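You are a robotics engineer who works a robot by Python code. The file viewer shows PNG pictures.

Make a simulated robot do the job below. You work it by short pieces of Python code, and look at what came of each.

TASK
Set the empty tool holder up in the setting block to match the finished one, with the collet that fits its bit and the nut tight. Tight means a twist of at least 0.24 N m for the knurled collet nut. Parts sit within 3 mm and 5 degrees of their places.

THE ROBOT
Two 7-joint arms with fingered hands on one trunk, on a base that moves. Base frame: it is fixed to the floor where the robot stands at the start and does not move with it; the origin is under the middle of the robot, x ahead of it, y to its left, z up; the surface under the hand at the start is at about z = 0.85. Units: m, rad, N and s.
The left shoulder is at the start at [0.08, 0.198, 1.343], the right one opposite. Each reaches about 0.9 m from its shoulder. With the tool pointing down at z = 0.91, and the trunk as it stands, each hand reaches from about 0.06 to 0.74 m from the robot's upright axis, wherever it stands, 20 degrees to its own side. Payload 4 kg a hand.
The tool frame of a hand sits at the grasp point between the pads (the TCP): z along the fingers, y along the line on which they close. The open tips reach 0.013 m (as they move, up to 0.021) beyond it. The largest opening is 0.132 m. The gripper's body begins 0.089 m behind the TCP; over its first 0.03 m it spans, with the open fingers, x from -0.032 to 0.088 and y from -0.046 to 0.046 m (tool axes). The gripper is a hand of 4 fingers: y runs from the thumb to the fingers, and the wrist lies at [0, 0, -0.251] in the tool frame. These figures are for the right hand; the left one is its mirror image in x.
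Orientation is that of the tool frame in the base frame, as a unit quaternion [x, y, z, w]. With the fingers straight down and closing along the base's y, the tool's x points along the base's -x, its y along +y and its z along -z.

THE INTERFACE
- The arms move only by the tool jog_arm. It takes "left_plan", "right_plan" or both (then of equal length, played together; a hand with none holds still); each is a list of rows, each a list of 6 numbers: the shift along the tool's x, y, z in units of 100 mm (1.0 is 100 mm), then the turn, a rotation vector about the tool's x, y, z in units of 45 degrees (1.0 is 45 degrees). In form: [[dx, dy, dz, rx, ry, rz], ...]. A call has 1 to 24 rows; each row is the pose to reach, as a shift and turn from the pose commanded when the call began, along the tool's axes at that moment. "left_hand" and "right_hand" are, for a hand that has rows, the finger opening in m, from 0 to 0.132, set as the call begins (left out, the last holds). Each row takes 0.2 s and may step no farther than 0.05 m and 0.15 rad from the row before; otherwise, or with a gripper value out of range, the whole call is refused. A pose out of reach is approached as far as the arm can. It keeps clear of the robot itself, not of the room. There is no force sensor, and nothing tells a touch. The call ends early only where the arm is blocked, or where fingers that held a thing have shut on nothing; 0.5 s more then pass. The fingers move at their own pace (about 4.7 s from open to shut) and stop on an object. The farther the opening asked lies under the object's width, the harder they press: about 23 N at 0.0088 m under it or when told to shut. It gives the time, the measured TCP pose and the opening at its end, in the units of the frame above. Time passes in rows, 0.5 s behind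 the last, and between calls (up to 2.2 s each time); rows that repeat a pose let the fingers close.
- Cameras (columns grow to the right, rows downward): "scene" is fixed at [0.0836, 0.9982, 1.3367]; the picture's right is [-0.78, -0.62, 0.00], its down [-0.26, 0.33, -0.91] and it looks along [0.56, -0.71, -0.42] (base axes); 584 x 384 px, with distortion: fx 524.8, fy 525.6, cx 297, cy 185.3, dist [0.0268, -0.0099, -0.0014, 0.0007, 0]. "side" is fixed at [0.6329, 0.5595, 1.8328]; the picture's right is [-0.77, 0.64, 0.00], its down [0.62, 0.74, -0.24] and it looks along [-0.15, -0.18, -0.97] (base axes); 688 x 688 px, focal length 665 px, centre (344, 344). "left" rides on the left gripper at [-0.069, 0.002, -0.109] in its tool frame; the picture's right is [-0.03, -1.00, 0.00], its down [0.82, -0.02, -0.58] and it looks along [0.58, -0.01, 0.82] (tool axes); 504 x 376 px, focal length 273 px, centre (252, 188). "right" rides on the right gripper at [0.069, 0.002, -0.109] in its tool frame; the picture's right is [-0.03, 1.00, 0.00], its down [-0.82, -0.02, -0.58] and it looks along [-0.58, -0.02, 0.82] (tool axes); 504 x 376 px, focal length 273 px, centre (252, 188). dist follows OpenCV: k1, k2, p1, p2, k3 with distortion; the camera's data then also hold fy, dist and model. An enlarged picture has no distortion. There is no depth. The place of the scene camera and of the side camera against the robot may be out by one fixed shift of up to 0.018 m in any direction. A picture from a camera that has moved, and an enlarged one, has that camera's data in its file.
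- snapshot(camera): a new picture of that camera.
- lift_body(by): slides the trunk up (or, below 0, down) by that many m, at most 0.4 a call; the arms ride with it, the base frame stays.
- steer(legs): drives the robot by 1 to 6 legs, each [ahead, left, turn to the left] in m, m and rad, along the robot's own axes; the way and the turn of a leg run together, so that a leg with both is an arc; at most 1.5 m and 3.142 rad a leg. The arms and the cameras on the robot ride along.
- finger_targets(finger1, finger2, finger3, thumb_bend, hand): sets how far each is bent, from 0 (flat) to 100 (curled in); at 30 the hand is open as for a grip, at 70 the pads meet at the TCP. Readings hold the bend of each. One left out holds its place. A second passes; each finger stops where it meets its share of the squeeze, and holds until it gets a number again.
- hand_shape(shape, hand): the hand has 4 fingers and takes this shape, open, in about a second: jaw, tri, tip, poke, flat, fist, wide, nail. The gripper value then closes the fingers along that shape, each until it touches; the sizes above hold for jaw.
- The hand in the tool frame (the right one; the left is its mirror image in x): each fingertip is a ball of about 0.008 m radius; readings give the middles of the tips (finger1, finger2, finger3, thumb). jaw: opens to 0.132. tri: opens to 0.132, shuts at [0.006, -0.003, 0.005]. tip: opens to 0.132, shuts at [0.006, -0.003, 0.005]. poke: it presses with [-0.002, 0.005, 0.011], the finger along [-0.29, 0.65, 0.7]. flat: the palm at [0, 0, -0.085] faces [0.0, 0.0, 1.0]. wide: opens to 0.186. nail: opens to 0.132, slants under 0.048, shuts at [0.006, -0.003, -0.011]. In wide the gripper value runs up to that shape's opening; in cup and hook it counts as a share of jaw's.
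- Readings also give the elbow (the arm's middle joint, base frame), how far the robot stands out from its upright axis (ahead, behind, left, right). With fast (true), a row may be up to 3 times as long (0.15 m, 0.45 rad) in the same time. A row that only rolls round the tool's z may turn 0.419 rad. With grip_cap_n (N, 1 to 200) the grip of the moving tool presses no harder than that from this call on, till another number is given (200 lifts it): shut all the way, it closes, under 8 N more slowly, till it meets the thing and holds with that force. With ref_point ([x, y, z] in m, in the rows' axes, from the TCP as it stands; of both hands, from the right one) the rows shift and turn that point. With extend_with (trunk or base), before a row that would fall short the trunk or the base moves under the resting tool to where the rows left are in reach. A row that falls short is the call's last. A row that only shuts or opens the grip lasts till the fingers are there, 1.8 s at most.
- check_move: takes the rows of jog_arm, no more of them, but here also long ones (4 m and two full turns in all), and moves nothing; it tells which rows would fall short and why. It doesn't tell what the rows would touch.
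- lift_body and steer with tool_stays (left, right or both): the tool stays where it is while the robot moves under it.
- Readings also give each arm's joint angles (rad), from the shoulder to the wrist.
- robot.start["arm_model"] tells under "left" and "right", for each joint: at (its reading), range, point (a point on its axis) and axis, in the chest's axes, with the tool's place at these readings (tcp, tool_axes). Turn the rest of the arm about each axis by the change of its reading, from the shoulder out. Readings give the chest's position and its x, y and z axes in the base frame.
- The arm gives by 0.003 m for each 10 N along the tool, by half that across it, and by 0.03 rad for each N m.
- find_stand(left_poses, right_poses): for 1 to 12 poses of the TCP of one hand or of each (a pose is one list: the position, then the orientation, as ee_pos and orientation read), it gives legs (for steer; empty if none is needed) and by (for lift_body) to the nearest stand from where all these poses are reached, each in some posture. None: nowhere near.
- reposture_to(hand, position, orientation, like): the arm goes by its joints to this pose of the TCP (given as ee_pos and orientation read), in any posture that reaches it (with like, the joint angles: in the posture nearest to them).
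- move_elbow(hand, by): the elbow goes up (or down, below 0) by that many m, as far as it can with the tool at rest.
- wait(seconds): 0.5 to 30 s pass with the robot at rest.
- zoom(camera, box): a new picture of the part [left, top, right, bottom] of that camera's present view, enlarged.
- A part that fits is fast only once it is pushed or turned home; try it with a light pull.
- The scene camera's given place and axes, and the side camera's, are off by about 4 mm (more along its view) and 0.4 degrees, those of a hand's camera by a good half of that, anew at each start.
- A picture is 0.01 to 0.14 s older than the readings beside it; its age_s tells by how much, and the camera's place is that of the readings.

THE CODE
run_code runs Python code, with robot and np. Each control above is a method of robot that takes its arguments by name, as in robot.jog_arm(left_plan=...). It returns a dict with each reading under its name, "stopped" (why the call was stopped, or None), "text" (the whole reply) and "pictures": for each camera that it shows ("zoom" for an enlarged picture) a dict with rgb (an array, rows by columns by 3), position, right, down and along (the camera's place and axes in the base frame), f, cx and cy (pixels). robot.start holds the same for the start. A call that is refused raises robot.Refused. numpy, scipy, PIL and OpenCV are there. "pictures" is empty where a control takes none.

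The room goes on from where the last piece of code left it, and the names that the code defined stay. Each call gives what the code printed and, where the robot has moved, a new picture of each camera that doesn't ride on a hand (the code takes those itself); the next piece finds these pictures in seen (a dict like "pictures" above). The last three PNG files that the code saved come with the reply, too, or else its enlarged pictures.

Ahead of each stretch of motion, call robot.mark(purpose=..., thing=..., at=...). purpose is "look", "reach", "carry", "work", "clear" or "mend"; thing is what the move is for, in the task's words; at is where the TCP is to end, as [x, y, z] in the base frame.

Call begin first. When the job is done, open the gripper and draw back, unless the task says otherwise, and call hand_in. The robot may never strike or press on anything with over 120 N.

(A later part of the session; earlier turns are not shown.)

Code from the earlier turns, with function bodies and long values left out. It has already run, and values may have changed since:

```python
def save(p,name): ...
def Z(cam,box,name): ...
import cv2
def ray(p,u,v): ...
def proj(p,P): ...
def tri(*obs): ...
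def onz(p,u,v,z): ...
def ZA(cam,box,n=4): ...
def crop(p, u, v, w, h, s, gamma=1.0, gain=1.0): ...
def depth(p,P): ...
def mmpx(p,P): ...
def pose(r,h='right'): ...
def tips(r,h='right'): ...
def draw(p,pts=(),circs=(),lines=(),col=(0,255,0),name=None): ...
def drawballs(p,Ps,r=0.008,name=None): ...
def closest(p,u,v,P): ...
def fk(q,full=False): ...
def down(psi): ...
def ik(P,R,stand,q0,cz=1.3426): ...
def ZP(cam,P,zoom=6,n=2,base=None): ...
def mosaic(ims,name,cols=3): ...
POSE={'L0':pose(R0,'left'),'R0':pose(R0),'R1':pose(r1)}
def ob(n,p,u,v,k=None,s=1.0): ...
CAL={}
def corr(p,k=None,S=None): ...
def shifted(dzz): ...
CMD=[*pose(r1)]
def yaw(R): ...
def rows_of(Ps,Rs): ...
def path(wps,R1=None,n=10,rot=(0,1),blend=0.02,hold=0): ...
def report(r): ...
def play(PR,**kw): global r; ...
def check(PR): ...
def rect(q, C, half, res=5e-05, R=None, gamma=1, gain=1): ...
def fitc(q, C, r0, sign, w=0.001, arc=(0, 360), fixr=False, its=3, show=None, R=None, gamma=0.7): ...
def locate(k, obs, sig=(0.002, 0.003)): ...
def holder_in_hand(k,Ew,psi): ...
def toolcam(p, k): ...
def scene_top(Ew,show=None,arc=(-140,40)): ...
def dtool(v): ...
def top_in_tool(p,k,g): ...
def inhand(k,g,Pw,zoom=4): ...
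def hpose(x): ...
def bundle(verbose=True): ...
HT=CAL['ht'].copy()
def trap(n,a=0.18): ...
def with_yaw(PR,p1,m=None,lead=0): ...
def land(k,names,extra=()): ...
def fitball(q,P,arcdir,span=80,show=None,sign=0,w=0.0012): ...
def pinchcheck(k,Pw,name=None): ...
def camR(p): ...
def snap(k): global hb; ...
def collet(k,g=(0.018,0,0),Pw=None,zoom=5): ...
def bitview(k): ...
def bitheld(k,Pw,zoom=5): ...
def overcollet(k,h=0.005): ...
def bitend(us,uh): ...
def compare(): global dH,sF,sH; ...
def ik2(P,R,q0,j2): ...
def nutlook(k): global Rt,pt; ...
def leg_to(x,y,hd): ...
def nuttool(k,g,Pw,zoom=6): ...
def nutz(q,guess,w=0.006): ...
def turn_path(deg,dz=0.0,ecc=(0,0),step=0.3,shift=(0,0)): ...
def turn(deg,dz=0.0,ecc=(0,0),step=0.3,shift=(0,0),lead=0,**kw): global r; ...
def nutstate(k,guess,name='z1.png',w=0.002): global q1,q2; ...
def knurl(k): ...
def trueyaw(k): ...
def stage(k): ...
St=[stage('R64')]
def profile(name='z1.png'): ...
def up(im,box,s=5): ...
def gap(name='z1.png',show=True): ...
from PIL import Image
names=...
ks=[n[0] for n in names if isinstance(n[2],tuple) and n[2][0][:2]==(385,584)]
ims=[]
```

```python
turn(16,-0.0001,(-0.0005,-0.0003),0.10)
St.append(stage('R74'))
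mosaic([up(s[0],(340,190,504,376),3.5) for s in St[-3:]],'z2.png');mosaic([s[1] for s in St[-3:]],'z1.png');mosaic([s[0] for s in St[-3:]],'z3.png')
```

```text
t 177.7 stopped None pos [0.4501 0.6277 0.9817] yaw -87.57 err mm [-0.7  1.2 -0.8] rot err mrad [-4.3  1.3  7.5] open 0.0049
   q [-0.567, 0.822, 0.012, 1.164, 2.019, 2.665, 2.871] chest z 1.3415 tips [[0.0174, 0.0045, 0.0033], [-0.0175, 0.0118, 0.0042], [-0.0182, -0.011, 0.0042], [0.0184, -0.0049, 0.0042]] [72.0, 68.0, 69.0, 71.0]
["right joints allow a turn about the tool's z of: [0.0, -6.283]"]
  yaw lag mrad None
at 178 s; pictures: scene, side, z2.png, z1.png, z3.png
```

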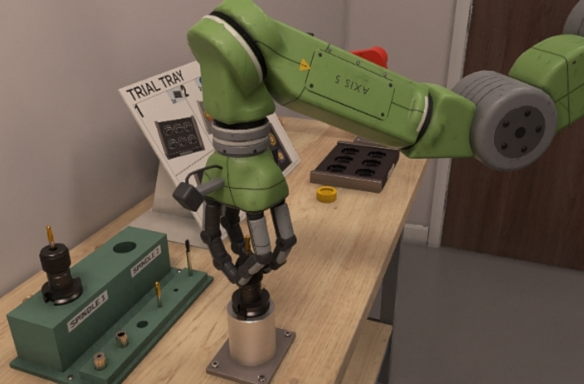

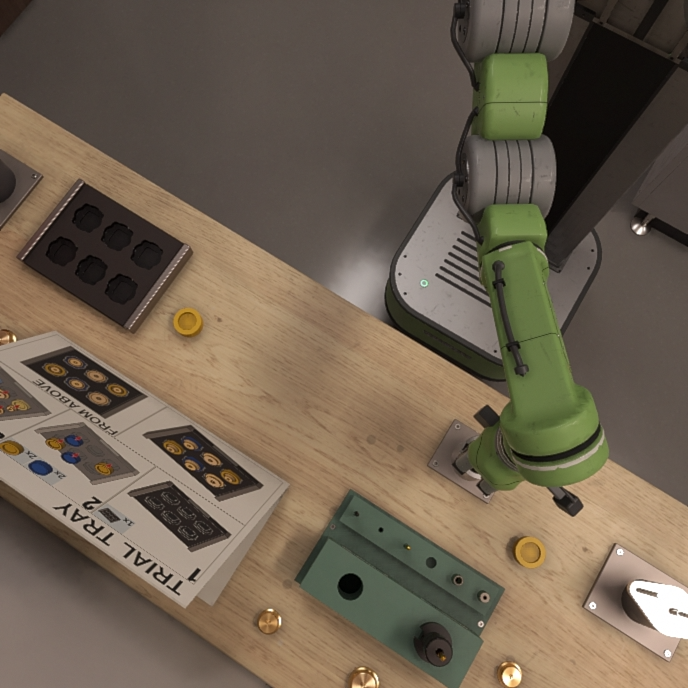

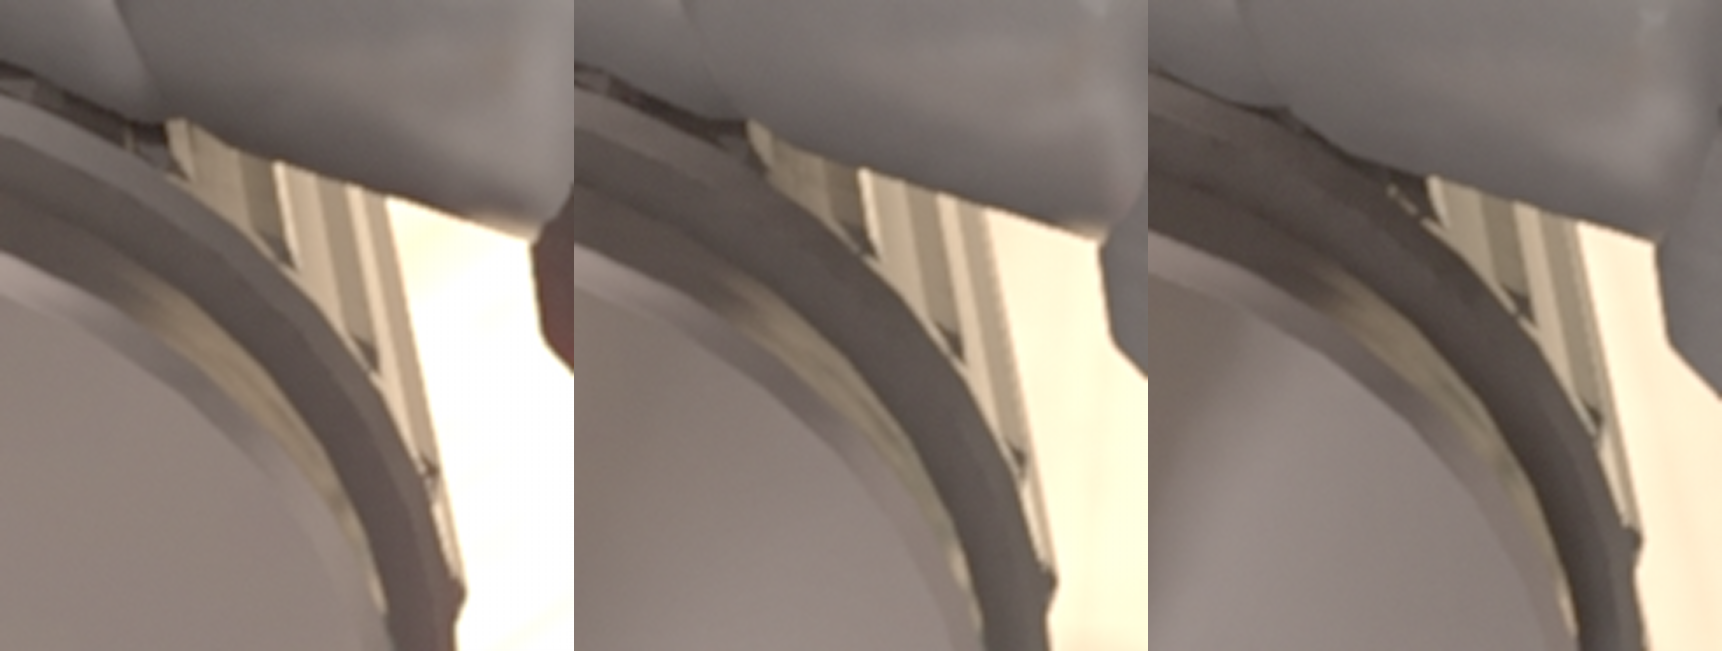

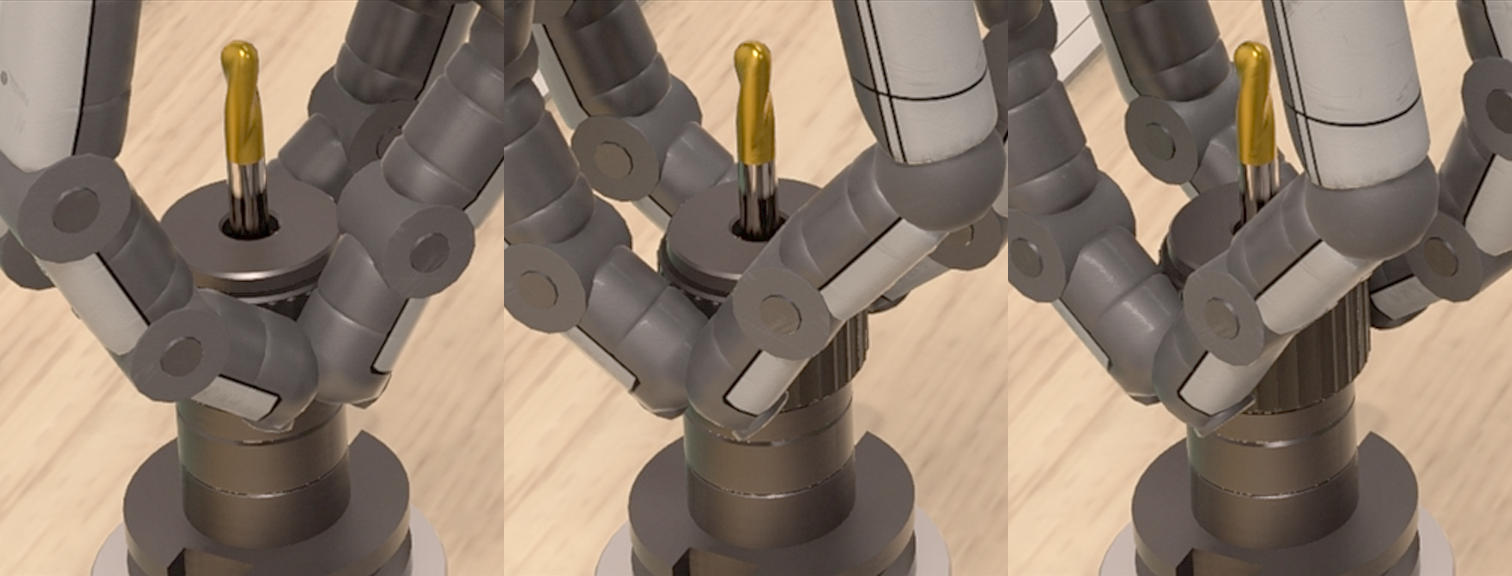

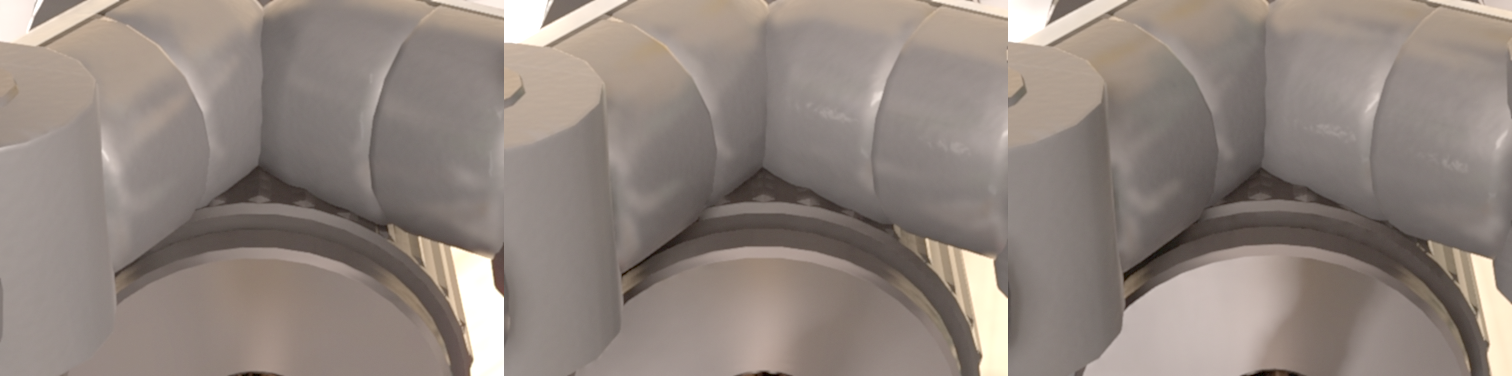

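```python
def enh(im,lo=30,hi=150):return np.clip((im-lo)*255/(hi-lo),0,255)
mosaic([enh(up(s[1],(240,290,390,450),5)) for s in St[-2:]],'z1.png')
mosaic([enh(up(s[0],(170,150,400,240),4),50,170) for s in St[-4:]],'z2.png',cols=2)
Image.fromarray(np.uint8(crop(hb,252,188,504,376,2,0.7,1.2)['rgb'])).save('z3.png')
```

```text
at 178 s; pictures: z1.png, z2.png, z3.png
```

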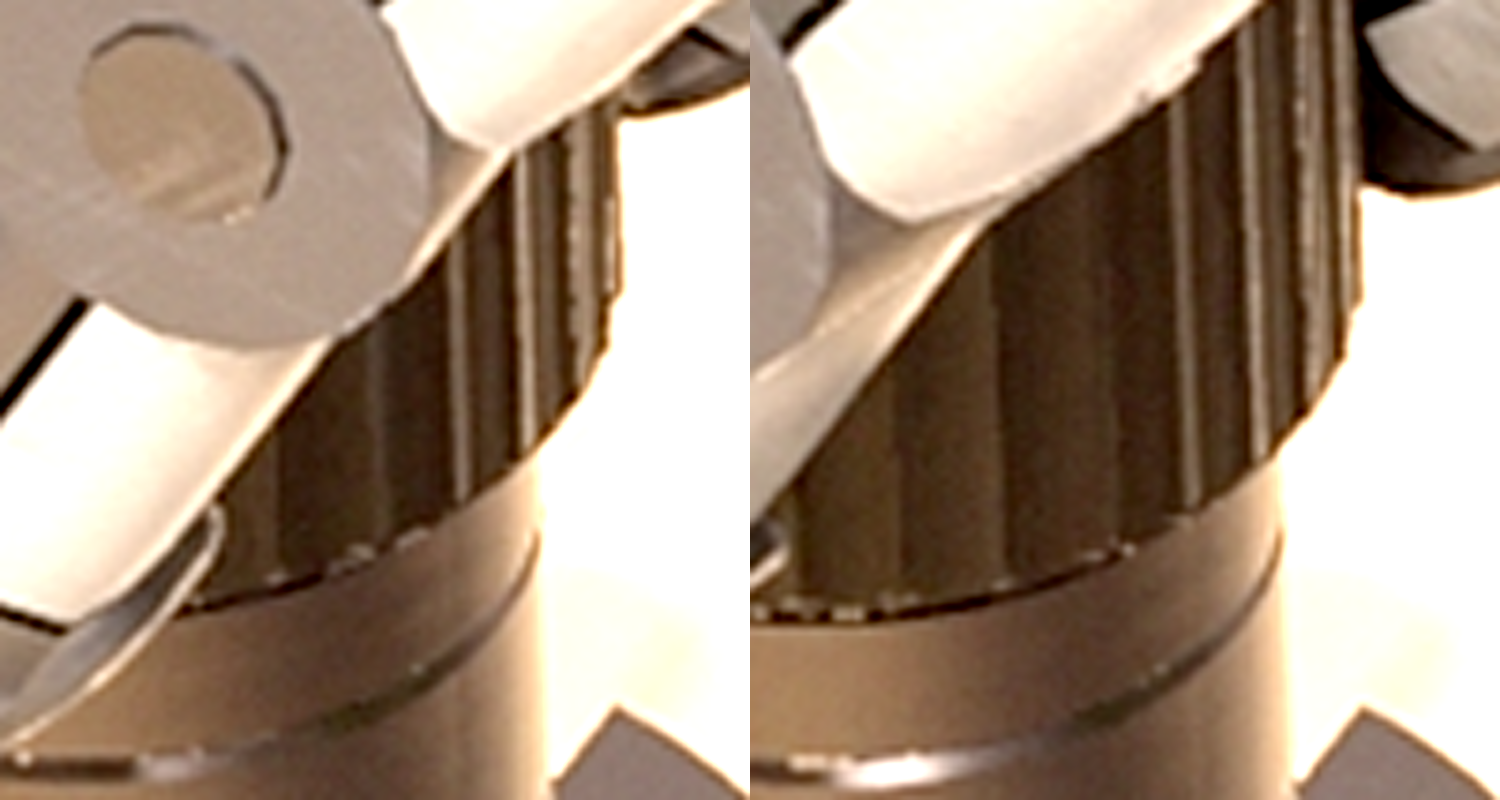

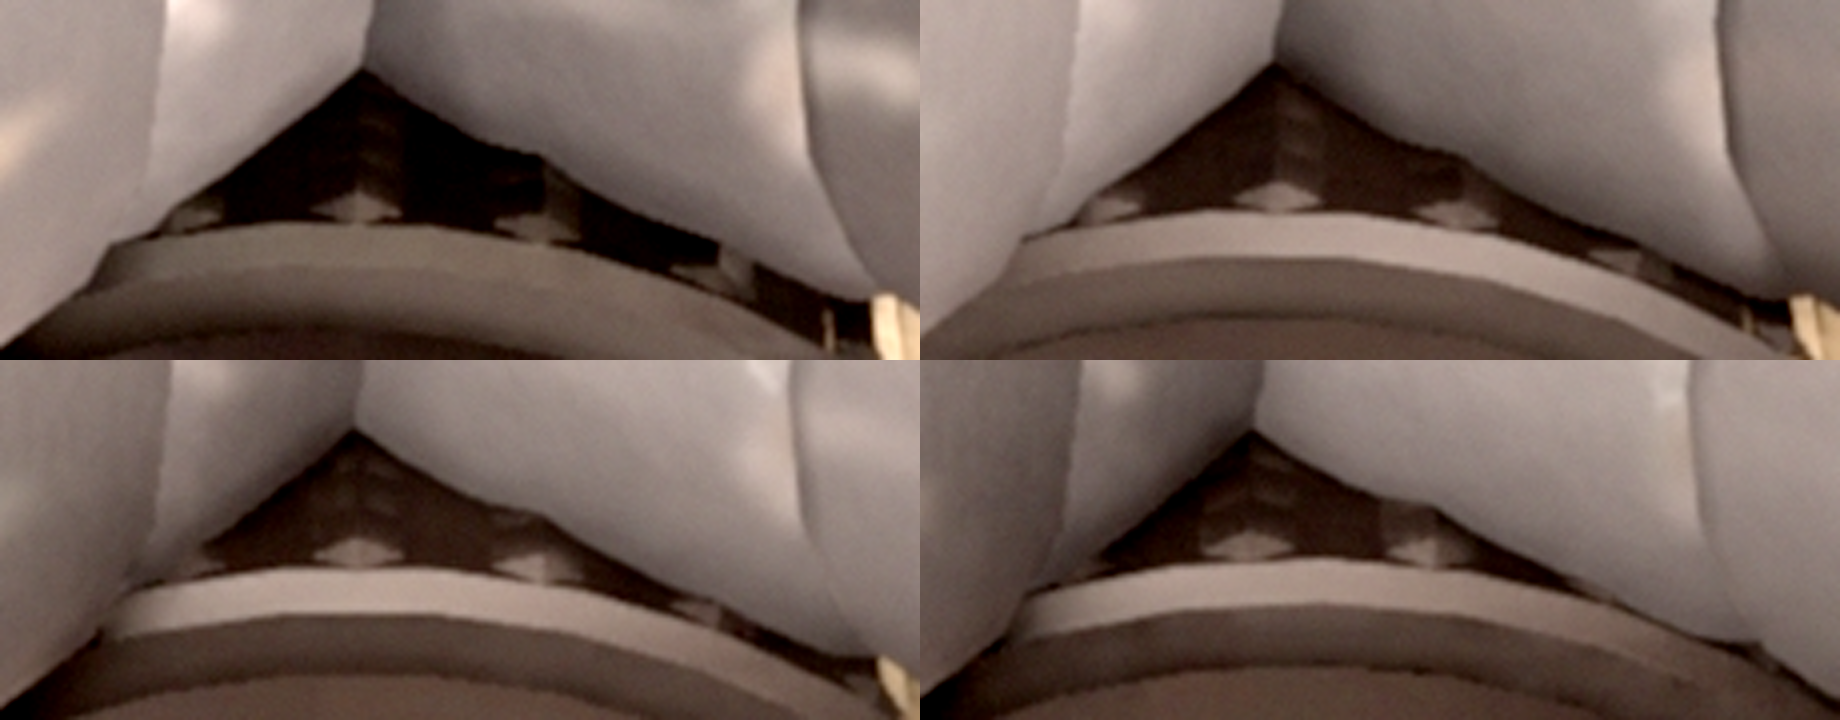

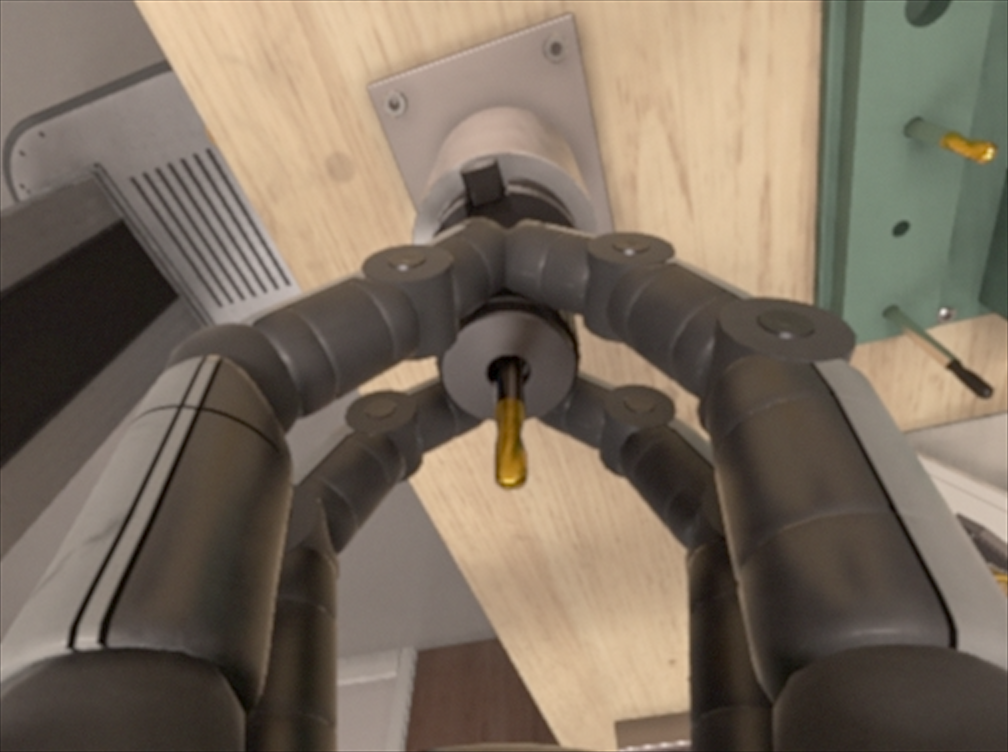

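```python
def trueyaw2(k,show=None):
    q0=corr(hb,k);obs=[];ims=[]
    for n in ('scr1','scr2','scr3','scr4'):
        u,v=proj(q0,CAL[n]);d=CAL[n]-HT;d[2]=0;t=POSE[k][1].inv().apply(d)
        if not(8<v<150) or (t[0]<0 and abs(t[1])<0.04):continue
        p=ZP('right',CAL[n],6,3,q0);f=fitc(corr(p,k),CAL[n],0.0023,1,0.0016,its=6,show=ims)
        print(n,((f[0]-CAL[n])*1000).round(2),round(f[1]*1000,2),round(f[2],3))
        if f[2]<0.12 and abs(f[1]-0.0023)<0.0003:obs.append((CAL[n],f[0]))
    if show:mosaic(ims,show)
    if len(obs)<2:return None
    A=np.array([o[0][:2] for o in obs]);Bm=np.array([o[1][:2] for o in obs]);A-=A.mean(0);Bm-=Bm.mean(0)
    da=np.arctan2((Bm[:,0]*A[:,1]-Bm[:,1]*A[:,0]).sum(),(A*Bm).sum())
    return round(1000*((np.radians(yaw(POSE[k][1])-yaw(CMD[1]))+da+np.pi)%(2*np.pi)-np.pi),1),len(obs)
print(trueyaw2('R74','z1.png'))
a=ZP('right',[0,0,-0.008],3,3,toolcam(hb,'R74'));qt=toolcam(a,'R74');ims=[]
for z in (-0.008,-0.009,-0.010):
    print(z,fitc(qt,[-0.002,0.001,z],0.0142,-1,0.0015,its=5,show=ims))
mosaic(ims,'z2.png')
print(CMD[0],yaw(CMD[1]))
```

```text
scr2 [1.43 0.22 0.  ] 1.88 0.131
scr3 [-1.57  0.73  0.  ] 2.28 0.026
scr4 [ 0.04 -2.15  0.  ] 1.99 0.397
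None
-0.008 (array([-0.0021,  0.0004, -0.008 ]), np.float64(0.014232706153706118), 0.2516124827731392)
-0.009 (array([-0.0013,  0.0004, -0.009 ]), np.float64(0.014032434063972294), 0.21643453069518545)
-0.01 (array([-0.0006,  0.0004, -0.01  ]), np.float64(0.013888560997003089), 0.22861747102655325)
[0.4508 0.6265 0.9825] -88.00000000000003
at 178 s; pictures: z1.png, z2.png
```

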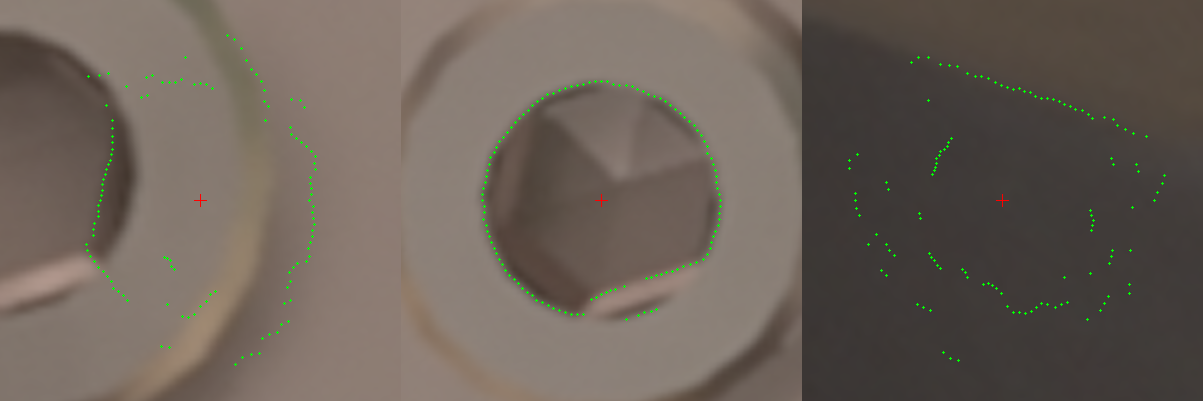

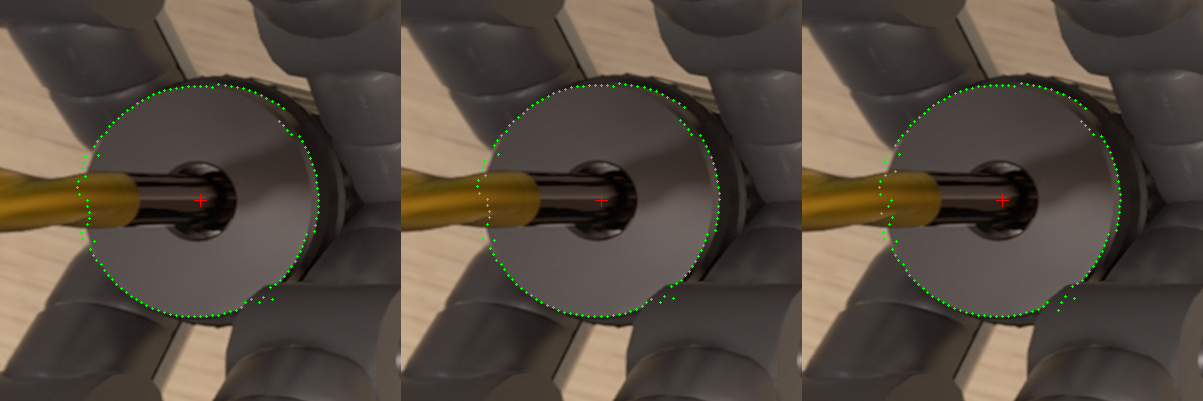

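```python
def trueyaw2(k,show=None):
    q0=corr(hb,k);obs=[];ims=[]
    for n in ('scr1','scr2','scr3','scr4'):
        u,v=proj(q0,CAL[n]);d=CAL[n]-HT;d[2]=0;t=POSE[k][1].inv().apply(d)
        if not(8<v<150) or (t[0]<0 and abs(t[1])<0.04):continue
        p=corr(ZP('right',CAL[n],6,3,q0),k)
        fs=[fitc(p,CAL[n]+[dx,dy,0],0.0023,1,0.0013,its=4,fixr=True) for dx in (-0.0015,0,0.0015) for dy in (-0.0015,0,0.0015)]
        f=min(fs,key=lambda f:f[2]);f=fitc(p,f[0],0.0023,1,0.0005,its=3,show=ims)
        print('  ',n,((f[0]-CAL[n])*1000).round(2),round(f[1]*1000,2),round(f[2],3))
        if f[2]<0.08 and abs(f[1]-0.0023)<0.0002:obs.append((CAL[n],f[0]))
    if show:mosaic(ims,show)
    if len(obs)<2:return None
    A=np.array([o[0][:2] for o in obs]);Bm=np.array([o[1][:2] for o in obs]);A-=A.mean(0);Bm-=Bm.mean(0)
    da=np.arctan2((Bm[:,0]*A[:,1]-Bm[:,1]*A[:,0]).sum(),(A*Bm).sum())
    return round(1000*((np.radians(yaw(POSE[k][1])-yaw(CMD[1]))+da+np.pi)%(2*np.pi)-np.pi),1),len(obs)
trueyaw=trueyaw2
print(trueyaw2('R74','z1.png'))
```

```text
scr2 [-1.89  0.69  0.  ] 2.27 0.017
   scr3 [-1.57  0.72  0.  ] 2.29 0.016
   scr4 [ 0.29 -2.62  0.  ] 2.3 0.169
(np.float64(3.8), 2)
at 178 s; pictures: z1.png
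```

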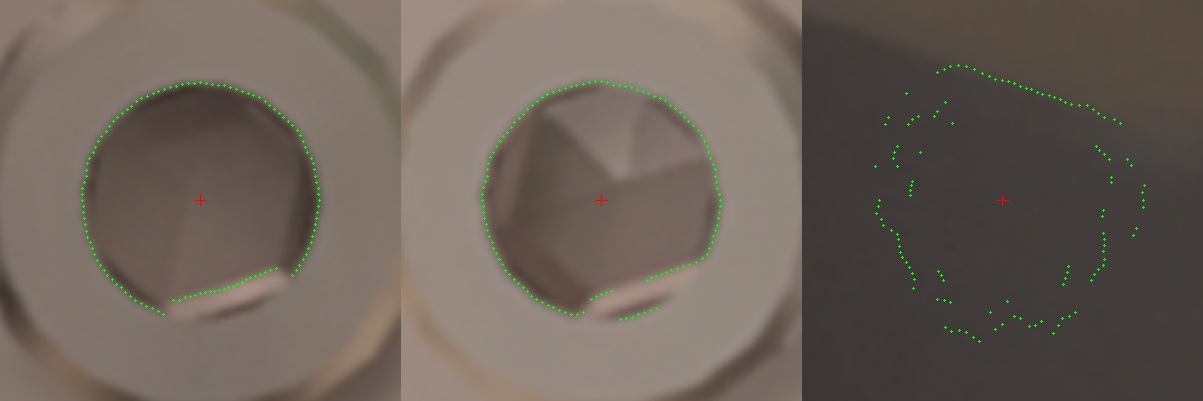

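```python
robot.mark(purpose='work',thing='knurled collet nut',at=[0.4502,0.6262,0.9830])
turn(-110,0.0005,(-0.0005,-0.0003),0.40,lead=3,right_hand=0.027)
St.append(stage('R75'))
def nutpos(k,show='z2.png'):
    a=ZP('right',[0,0,-0.008],3,3,toolcam(hb,k));qt=toolcam(a,k);ims=[]
    for z in (-0.007,-0.008,-0.009):
        print(z,fitc(qt,[-0.001,0.0,z],0.0142,1,0.0015,its=5,arc=[(60,160),(200,300)],show=ims),fitc(qt,[-0.001,0.0,z],0.0045,1,0.0015,its=5,arc=(-120,120),show=ims))
    mosaic(ims,show,cols=4)
nutpos('R75');gap('z3.png');im=Image.open('z3.png');im.resize((im.size[0]*3//4,im.size[1]*3//4)).save('z3.png')
mosaic([s[1] for s in St[-3:]],'z1.png')
```

```text
t 181.2 stopped None pos [0.4498 0.6273 0.9821] yaw 22.15 err mm [-0.2  1.2 -0.9] rot err mrad [-5.9 -1.1  2.6] open 0.0276
   q [-0.565, 0.707, 0.274, 0.99, 2.079, 2.595, 1.012] chest z 1.3398 tips [[0.0185, 0.0223, 0.0047], [-0.0179, 0.0228, 0.0065], [-0.0181, -0.0224, 0.0045], [0.018, -0.0216, 0.0058]] [61.0, 62.0, 62.0, 61.0]
["right joints allow a turn about the tool's z of: [2.094, -4.363]"]
   scr1 [-1.31 -0.33  0.  ] 2.27 0.017
   scr3 [-1.2  -0.64  0.  ] 2.28 0.017
   scr4 [0.26 0.19 0.  ] 2.34 0.137
  yaw lag mrad (np.float64(2.0), 2)
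-0.007 (array([ 0.0008, -0.0002, -0.007 ]), np.float64(0.015363690400608906), 0.21686592810821193) (array([-0.0011, -0.0002, -0.007 ]), np.float64(0.004910653257714356), 0.0011334996883743953)
-0.008 (array([ 0.0014, -0.0002, -0.008 ]), np.float64(0.015200353924320831), 0.2142838256318346) (array([-0.0004, -0.0001, -0.008 ]), np.float64(0.004859259052222917), 0.023824783148030347)
-0.009 (array([ 0.0021, -0.0002, -0.009 ]), np.float64(0.015054108957329773), 0.2130219590881794) (array([ 0.0003, -0.0001, -0.009 ]), np.float64(0.0048081468958313285), 0.001914327750431391)
[(np.float64(970.14), -4.5), (np.float64(969.0), 0.9), (np.float64(964.56), 0.5), (np.float64(963.9), 0.8), (np.float64(963.06), -0.9), (np.float64(962.34), -0.6), (np.float64(960.54), 4.9), (np.float64(959.58), -5.5), (np.float64(959.04), 0.6), (np.float64(950.94), 1.5), (np.float64(950.58), -1.4), (np.float64(950.28), 2.8), (np.float64(949.86), -3.4), (np.float64(932.88), 3.0), (np.float64(928.8), -3.0), (np.float64(928.44), 2.3), (np.float64(927.54), -0.8), (np.float64(926.94), 14.6), (np.float64(926.4), -0.9), (np.float64(925.98), 0.8)]
[(np.float64(967.2), -1.9), (np.float64(966.48), -1.3), (np.float64(965.7), 4.3), (np.float64(961.02), -0.8), (np.float64(960.48), 13.5), (np.float64(959.64), -12.4), (np.float64(959.1), 0.7), (np.float64(950.88), -2.5), (np.float64(950.46), 13.3), (np.float64(950.04), -12.2), (np.float64(949.56), 0.7), (np.float64(940.32), 1.2), (np.float64(934.14), 0.7), (np.float64(930.06), -3.0), (np.float64(929.52), 1.7), (np.float64(928.56), -0.5), (np.float64(927.96), 10.9), (np.float64(927.48), -0.6), (np.float64(926.88), 0.7)]
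at 181 s; pictures: scene, side, z2.png, z3.png, z1.png
```

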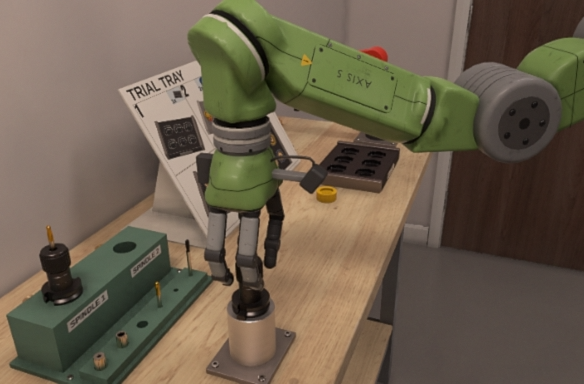

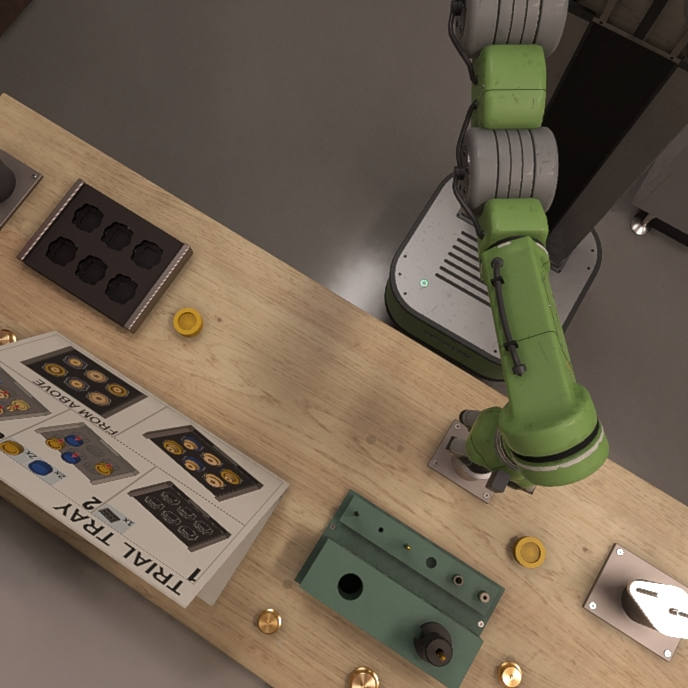

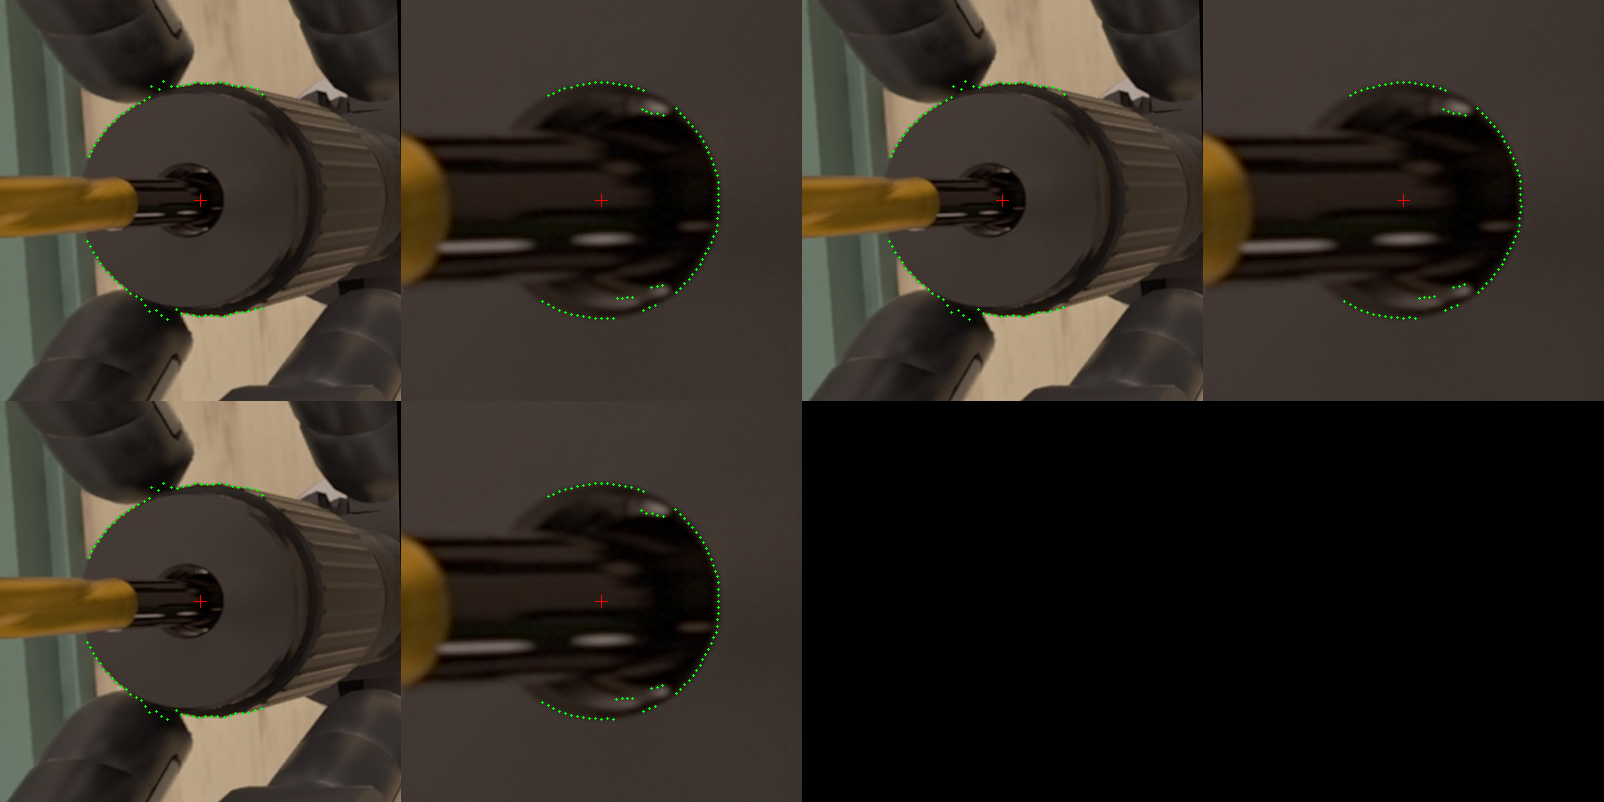

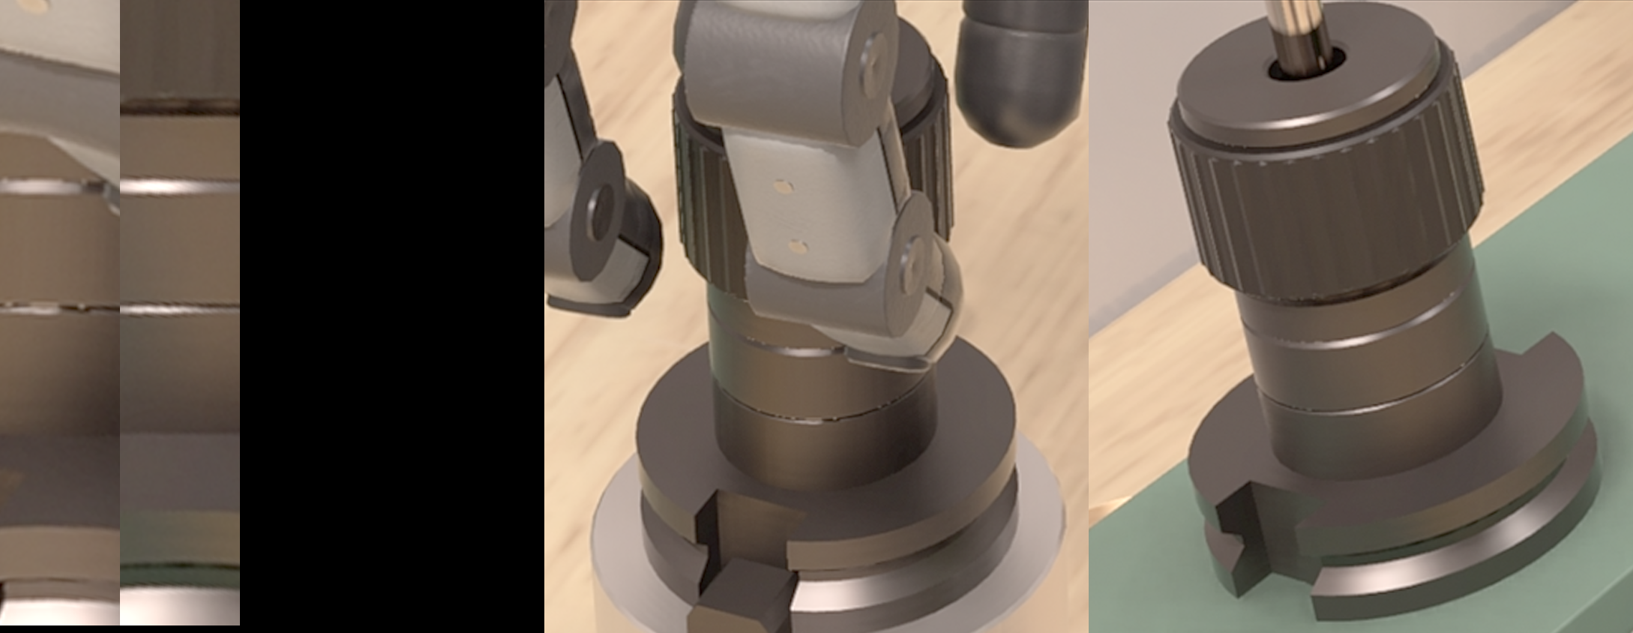

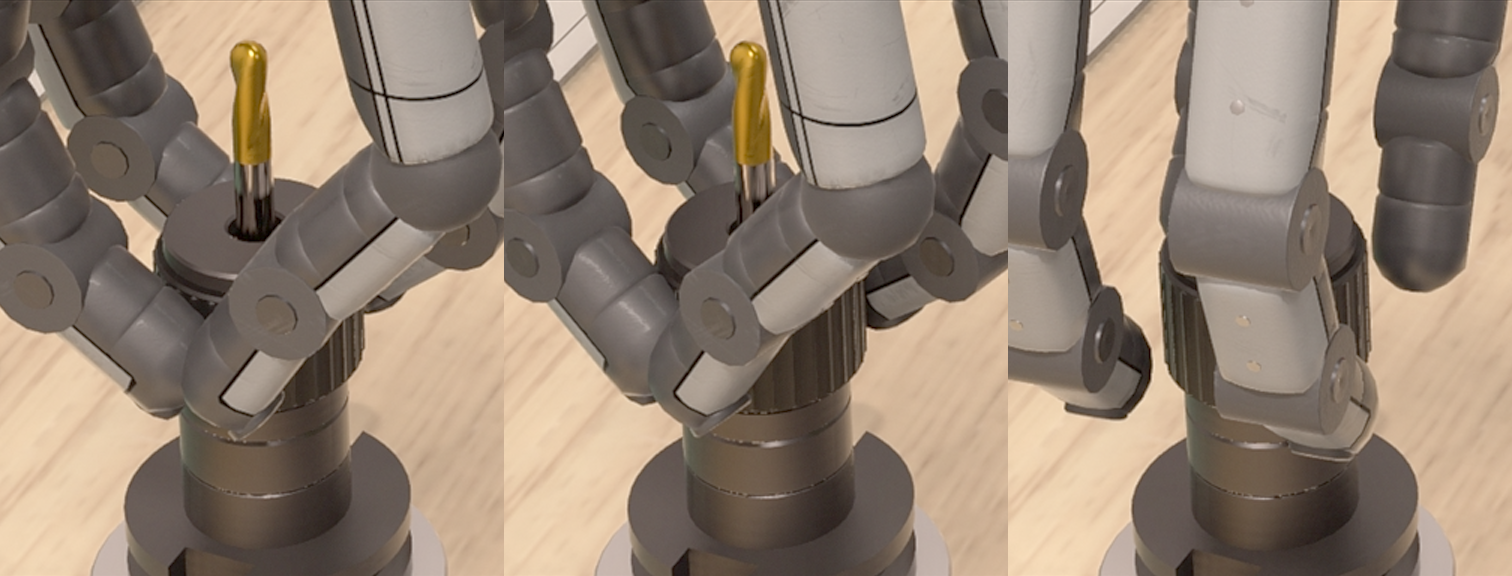

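```python
play(path([CMD[0]],n=1),right_hand=0.0,grip_cap_n=25)
St.append(stage('R76'))
turn(28,-0.0002,(-0.0003,-0.0002),0.15)
St.append(stage('R77'))
mosaic([s[1] for s in St[-3:]],'z1.png');mosaic([s[0] for s in St[-3:]],'z3.png')
```

```text
t 182.7 stopped None pos [0.4497 0.6274 0.9798] yaw 22.26 err mm [-0.3  1.3 -3.2] rot err mrad [-5.9 -1.1  4.5] open 0.0085
   q [-0.565, 0.703, 0.272, 0.993, 2.082, 2.592, 1.012] chest z 1.3402 tips [[0.018, 0.0087, 0.0042], [-0.0183, 0.0077, 0.0043], [-0.0182, -0.0086, 0.0043], [0.0188, -0.0094, 0.0027]] [70.0, 70.0, 70.0, 67.0]
   scr1 [-0.18  1.79  0.  ] 2.28 0.016
   scr3 [-0.08  1.67  0.  ] 2.28 0.017
   scr4 [2.14 1.26 0.  ] 2.36 0.111
  yaw lag mrad (np.float64(3.6), 2)
t 184.1 stopped None pos [0.4501 0.6279 0.9802] yaw -5.04 err mm [ 0.   1.6 -2.6] rot err mrad [ -0.6 -12.   16.7] open 0.006
   q [-0.571, 0.726, 0.202, 1.059, 2.056, 2.613, 1.473] chest z 1.3419 tips [[0.0178, 0.0074, 0.0035], [-0.0175, 0.0073, 0.004], [-0.018, -0.0098, 0.0044], [0.0204, -0.0008, -0.0002]] [71.0, 71.0, 69.0, 71.0]
["right joints allow a turn about the tool's z of: [1.571, -4.887]"]
   scr1 [-1.42  0.24  0.  ] 2.28 0.016
   scr2 [-1.58 -0.2   0.  ] 2.28 0.016
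   scr3 [-1.19 -0.08  0.  ] 2.28 0.016
  yaw lag mrad (np.float64(16.8), 3)
at 184 s; pictures: scene, side, z1.png, z3.png
```

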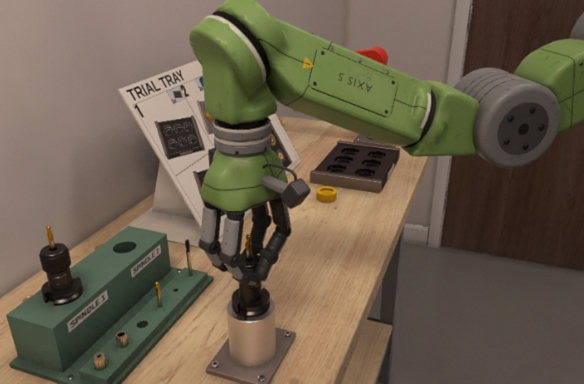

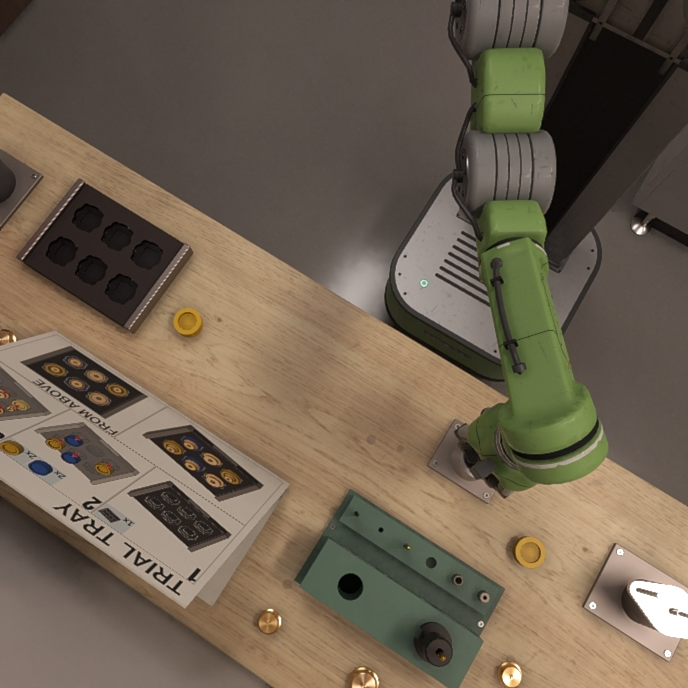

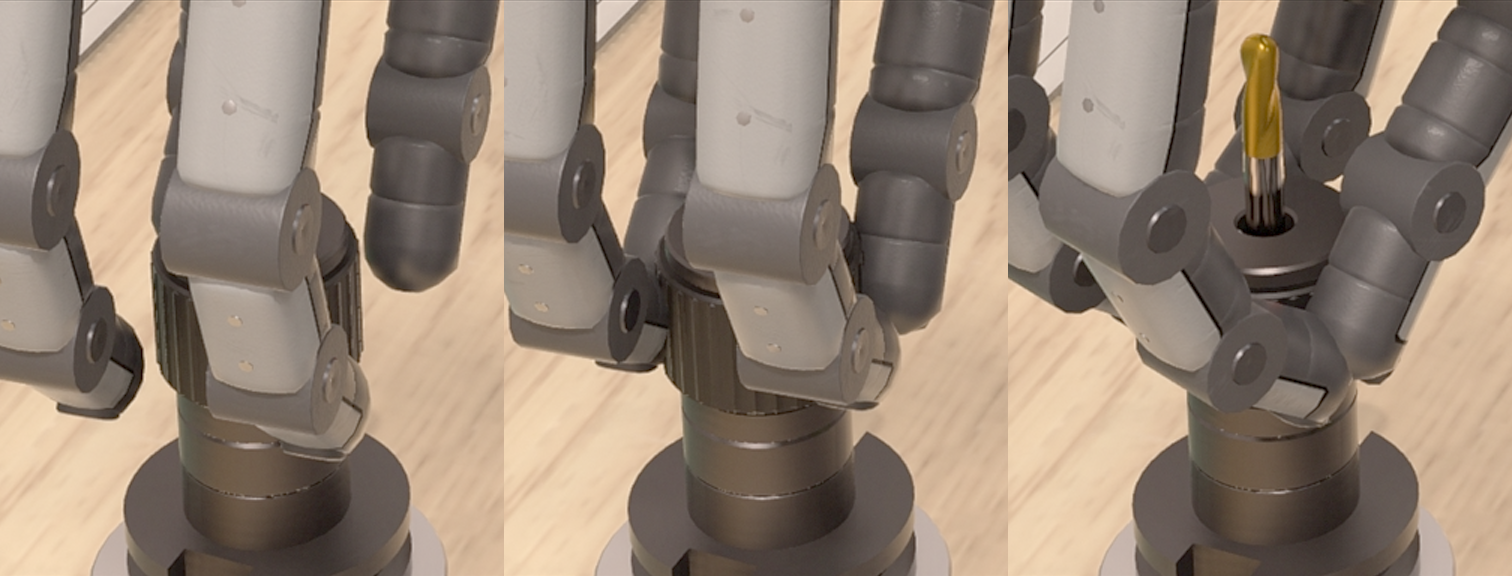

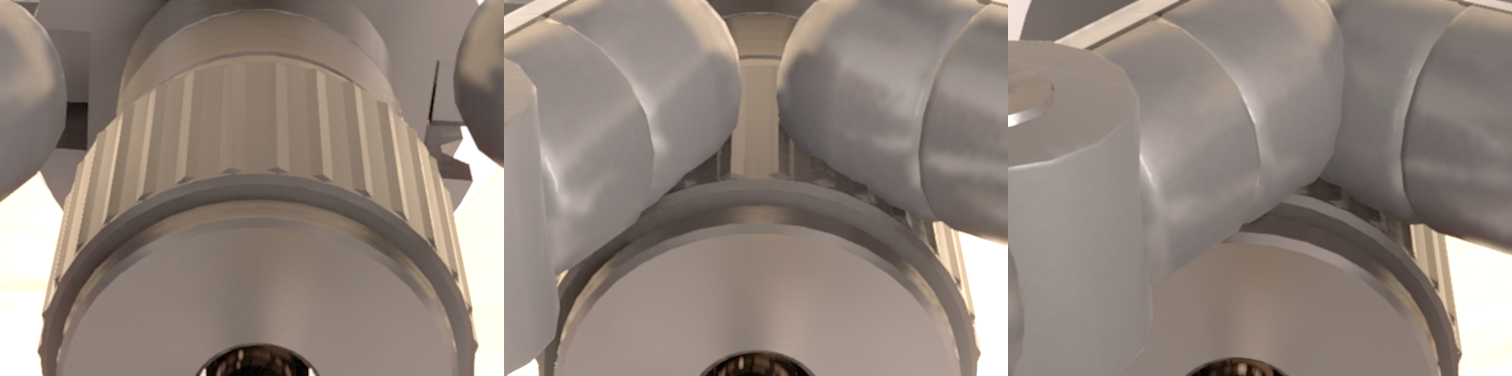

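```python
a=ZP('right',[0.012,0,0.0],6,6,toolcam(hb,'R77'));qt=crop(toolcam(a,'R77'),252,188,504,376,1,0.55,1.4)
outs=[];dbg=[]
for i,s in enumerate(St[-6:]):
    q=dict(qt);q['rgb']=s[0]
    best=None
    for cx in (-0.002,-0.001,0):
        f=fitc(q,[cx,0,-0.009],0.0138,0,0.0006,its=4,arc=(-50,65),fixr=True)
        if best is None or f[2]<best[2]:best=f
    C=best[0];print(best)
    th=np.radians(np.arange(-90,90,0.1));rs=np.arange(0.022,0.012,-0.00004)
    P=C+np.stack([rs[:,None]*np.cos(th),rs[:,None]*np.sin(th),0*rs[:,None]*th],-1)
    uv=proj(q,P.reshape(-1,3)).astype(np.float32).reshape(len(rs),len(th),2)
    outs.append(cv2.remap(np.float32(q['rgb']),uv[...,0],uv[...,1],cv2.INTER_CUBIC))
mosaic(outs,'z1.png',cols=1)
```

```text
(array([-0.0013, -0.0002, -0.009 ]), 0.0138, 0.03140269323011202)
(array([-0.0021, -0.    , -0.009 ]), 0.0138, 0.017652117815365048)
(array([-0.0019,  0.0004, -0.009 ]), 0.0138, 0.01750451056040537)
(array([ 0.0001, -0.0001, -0.009 ]), 0.0138, 0.03262420206326215)
(array([-0.0003, -0.0004, -0.009 ]), 0.0138, 0.016428961557053354)
(array([-0.0009, -0.0005, -0.009 ]), 0.0138, 0.18510754200774804)
at 184 s; pictures: z1.png
```

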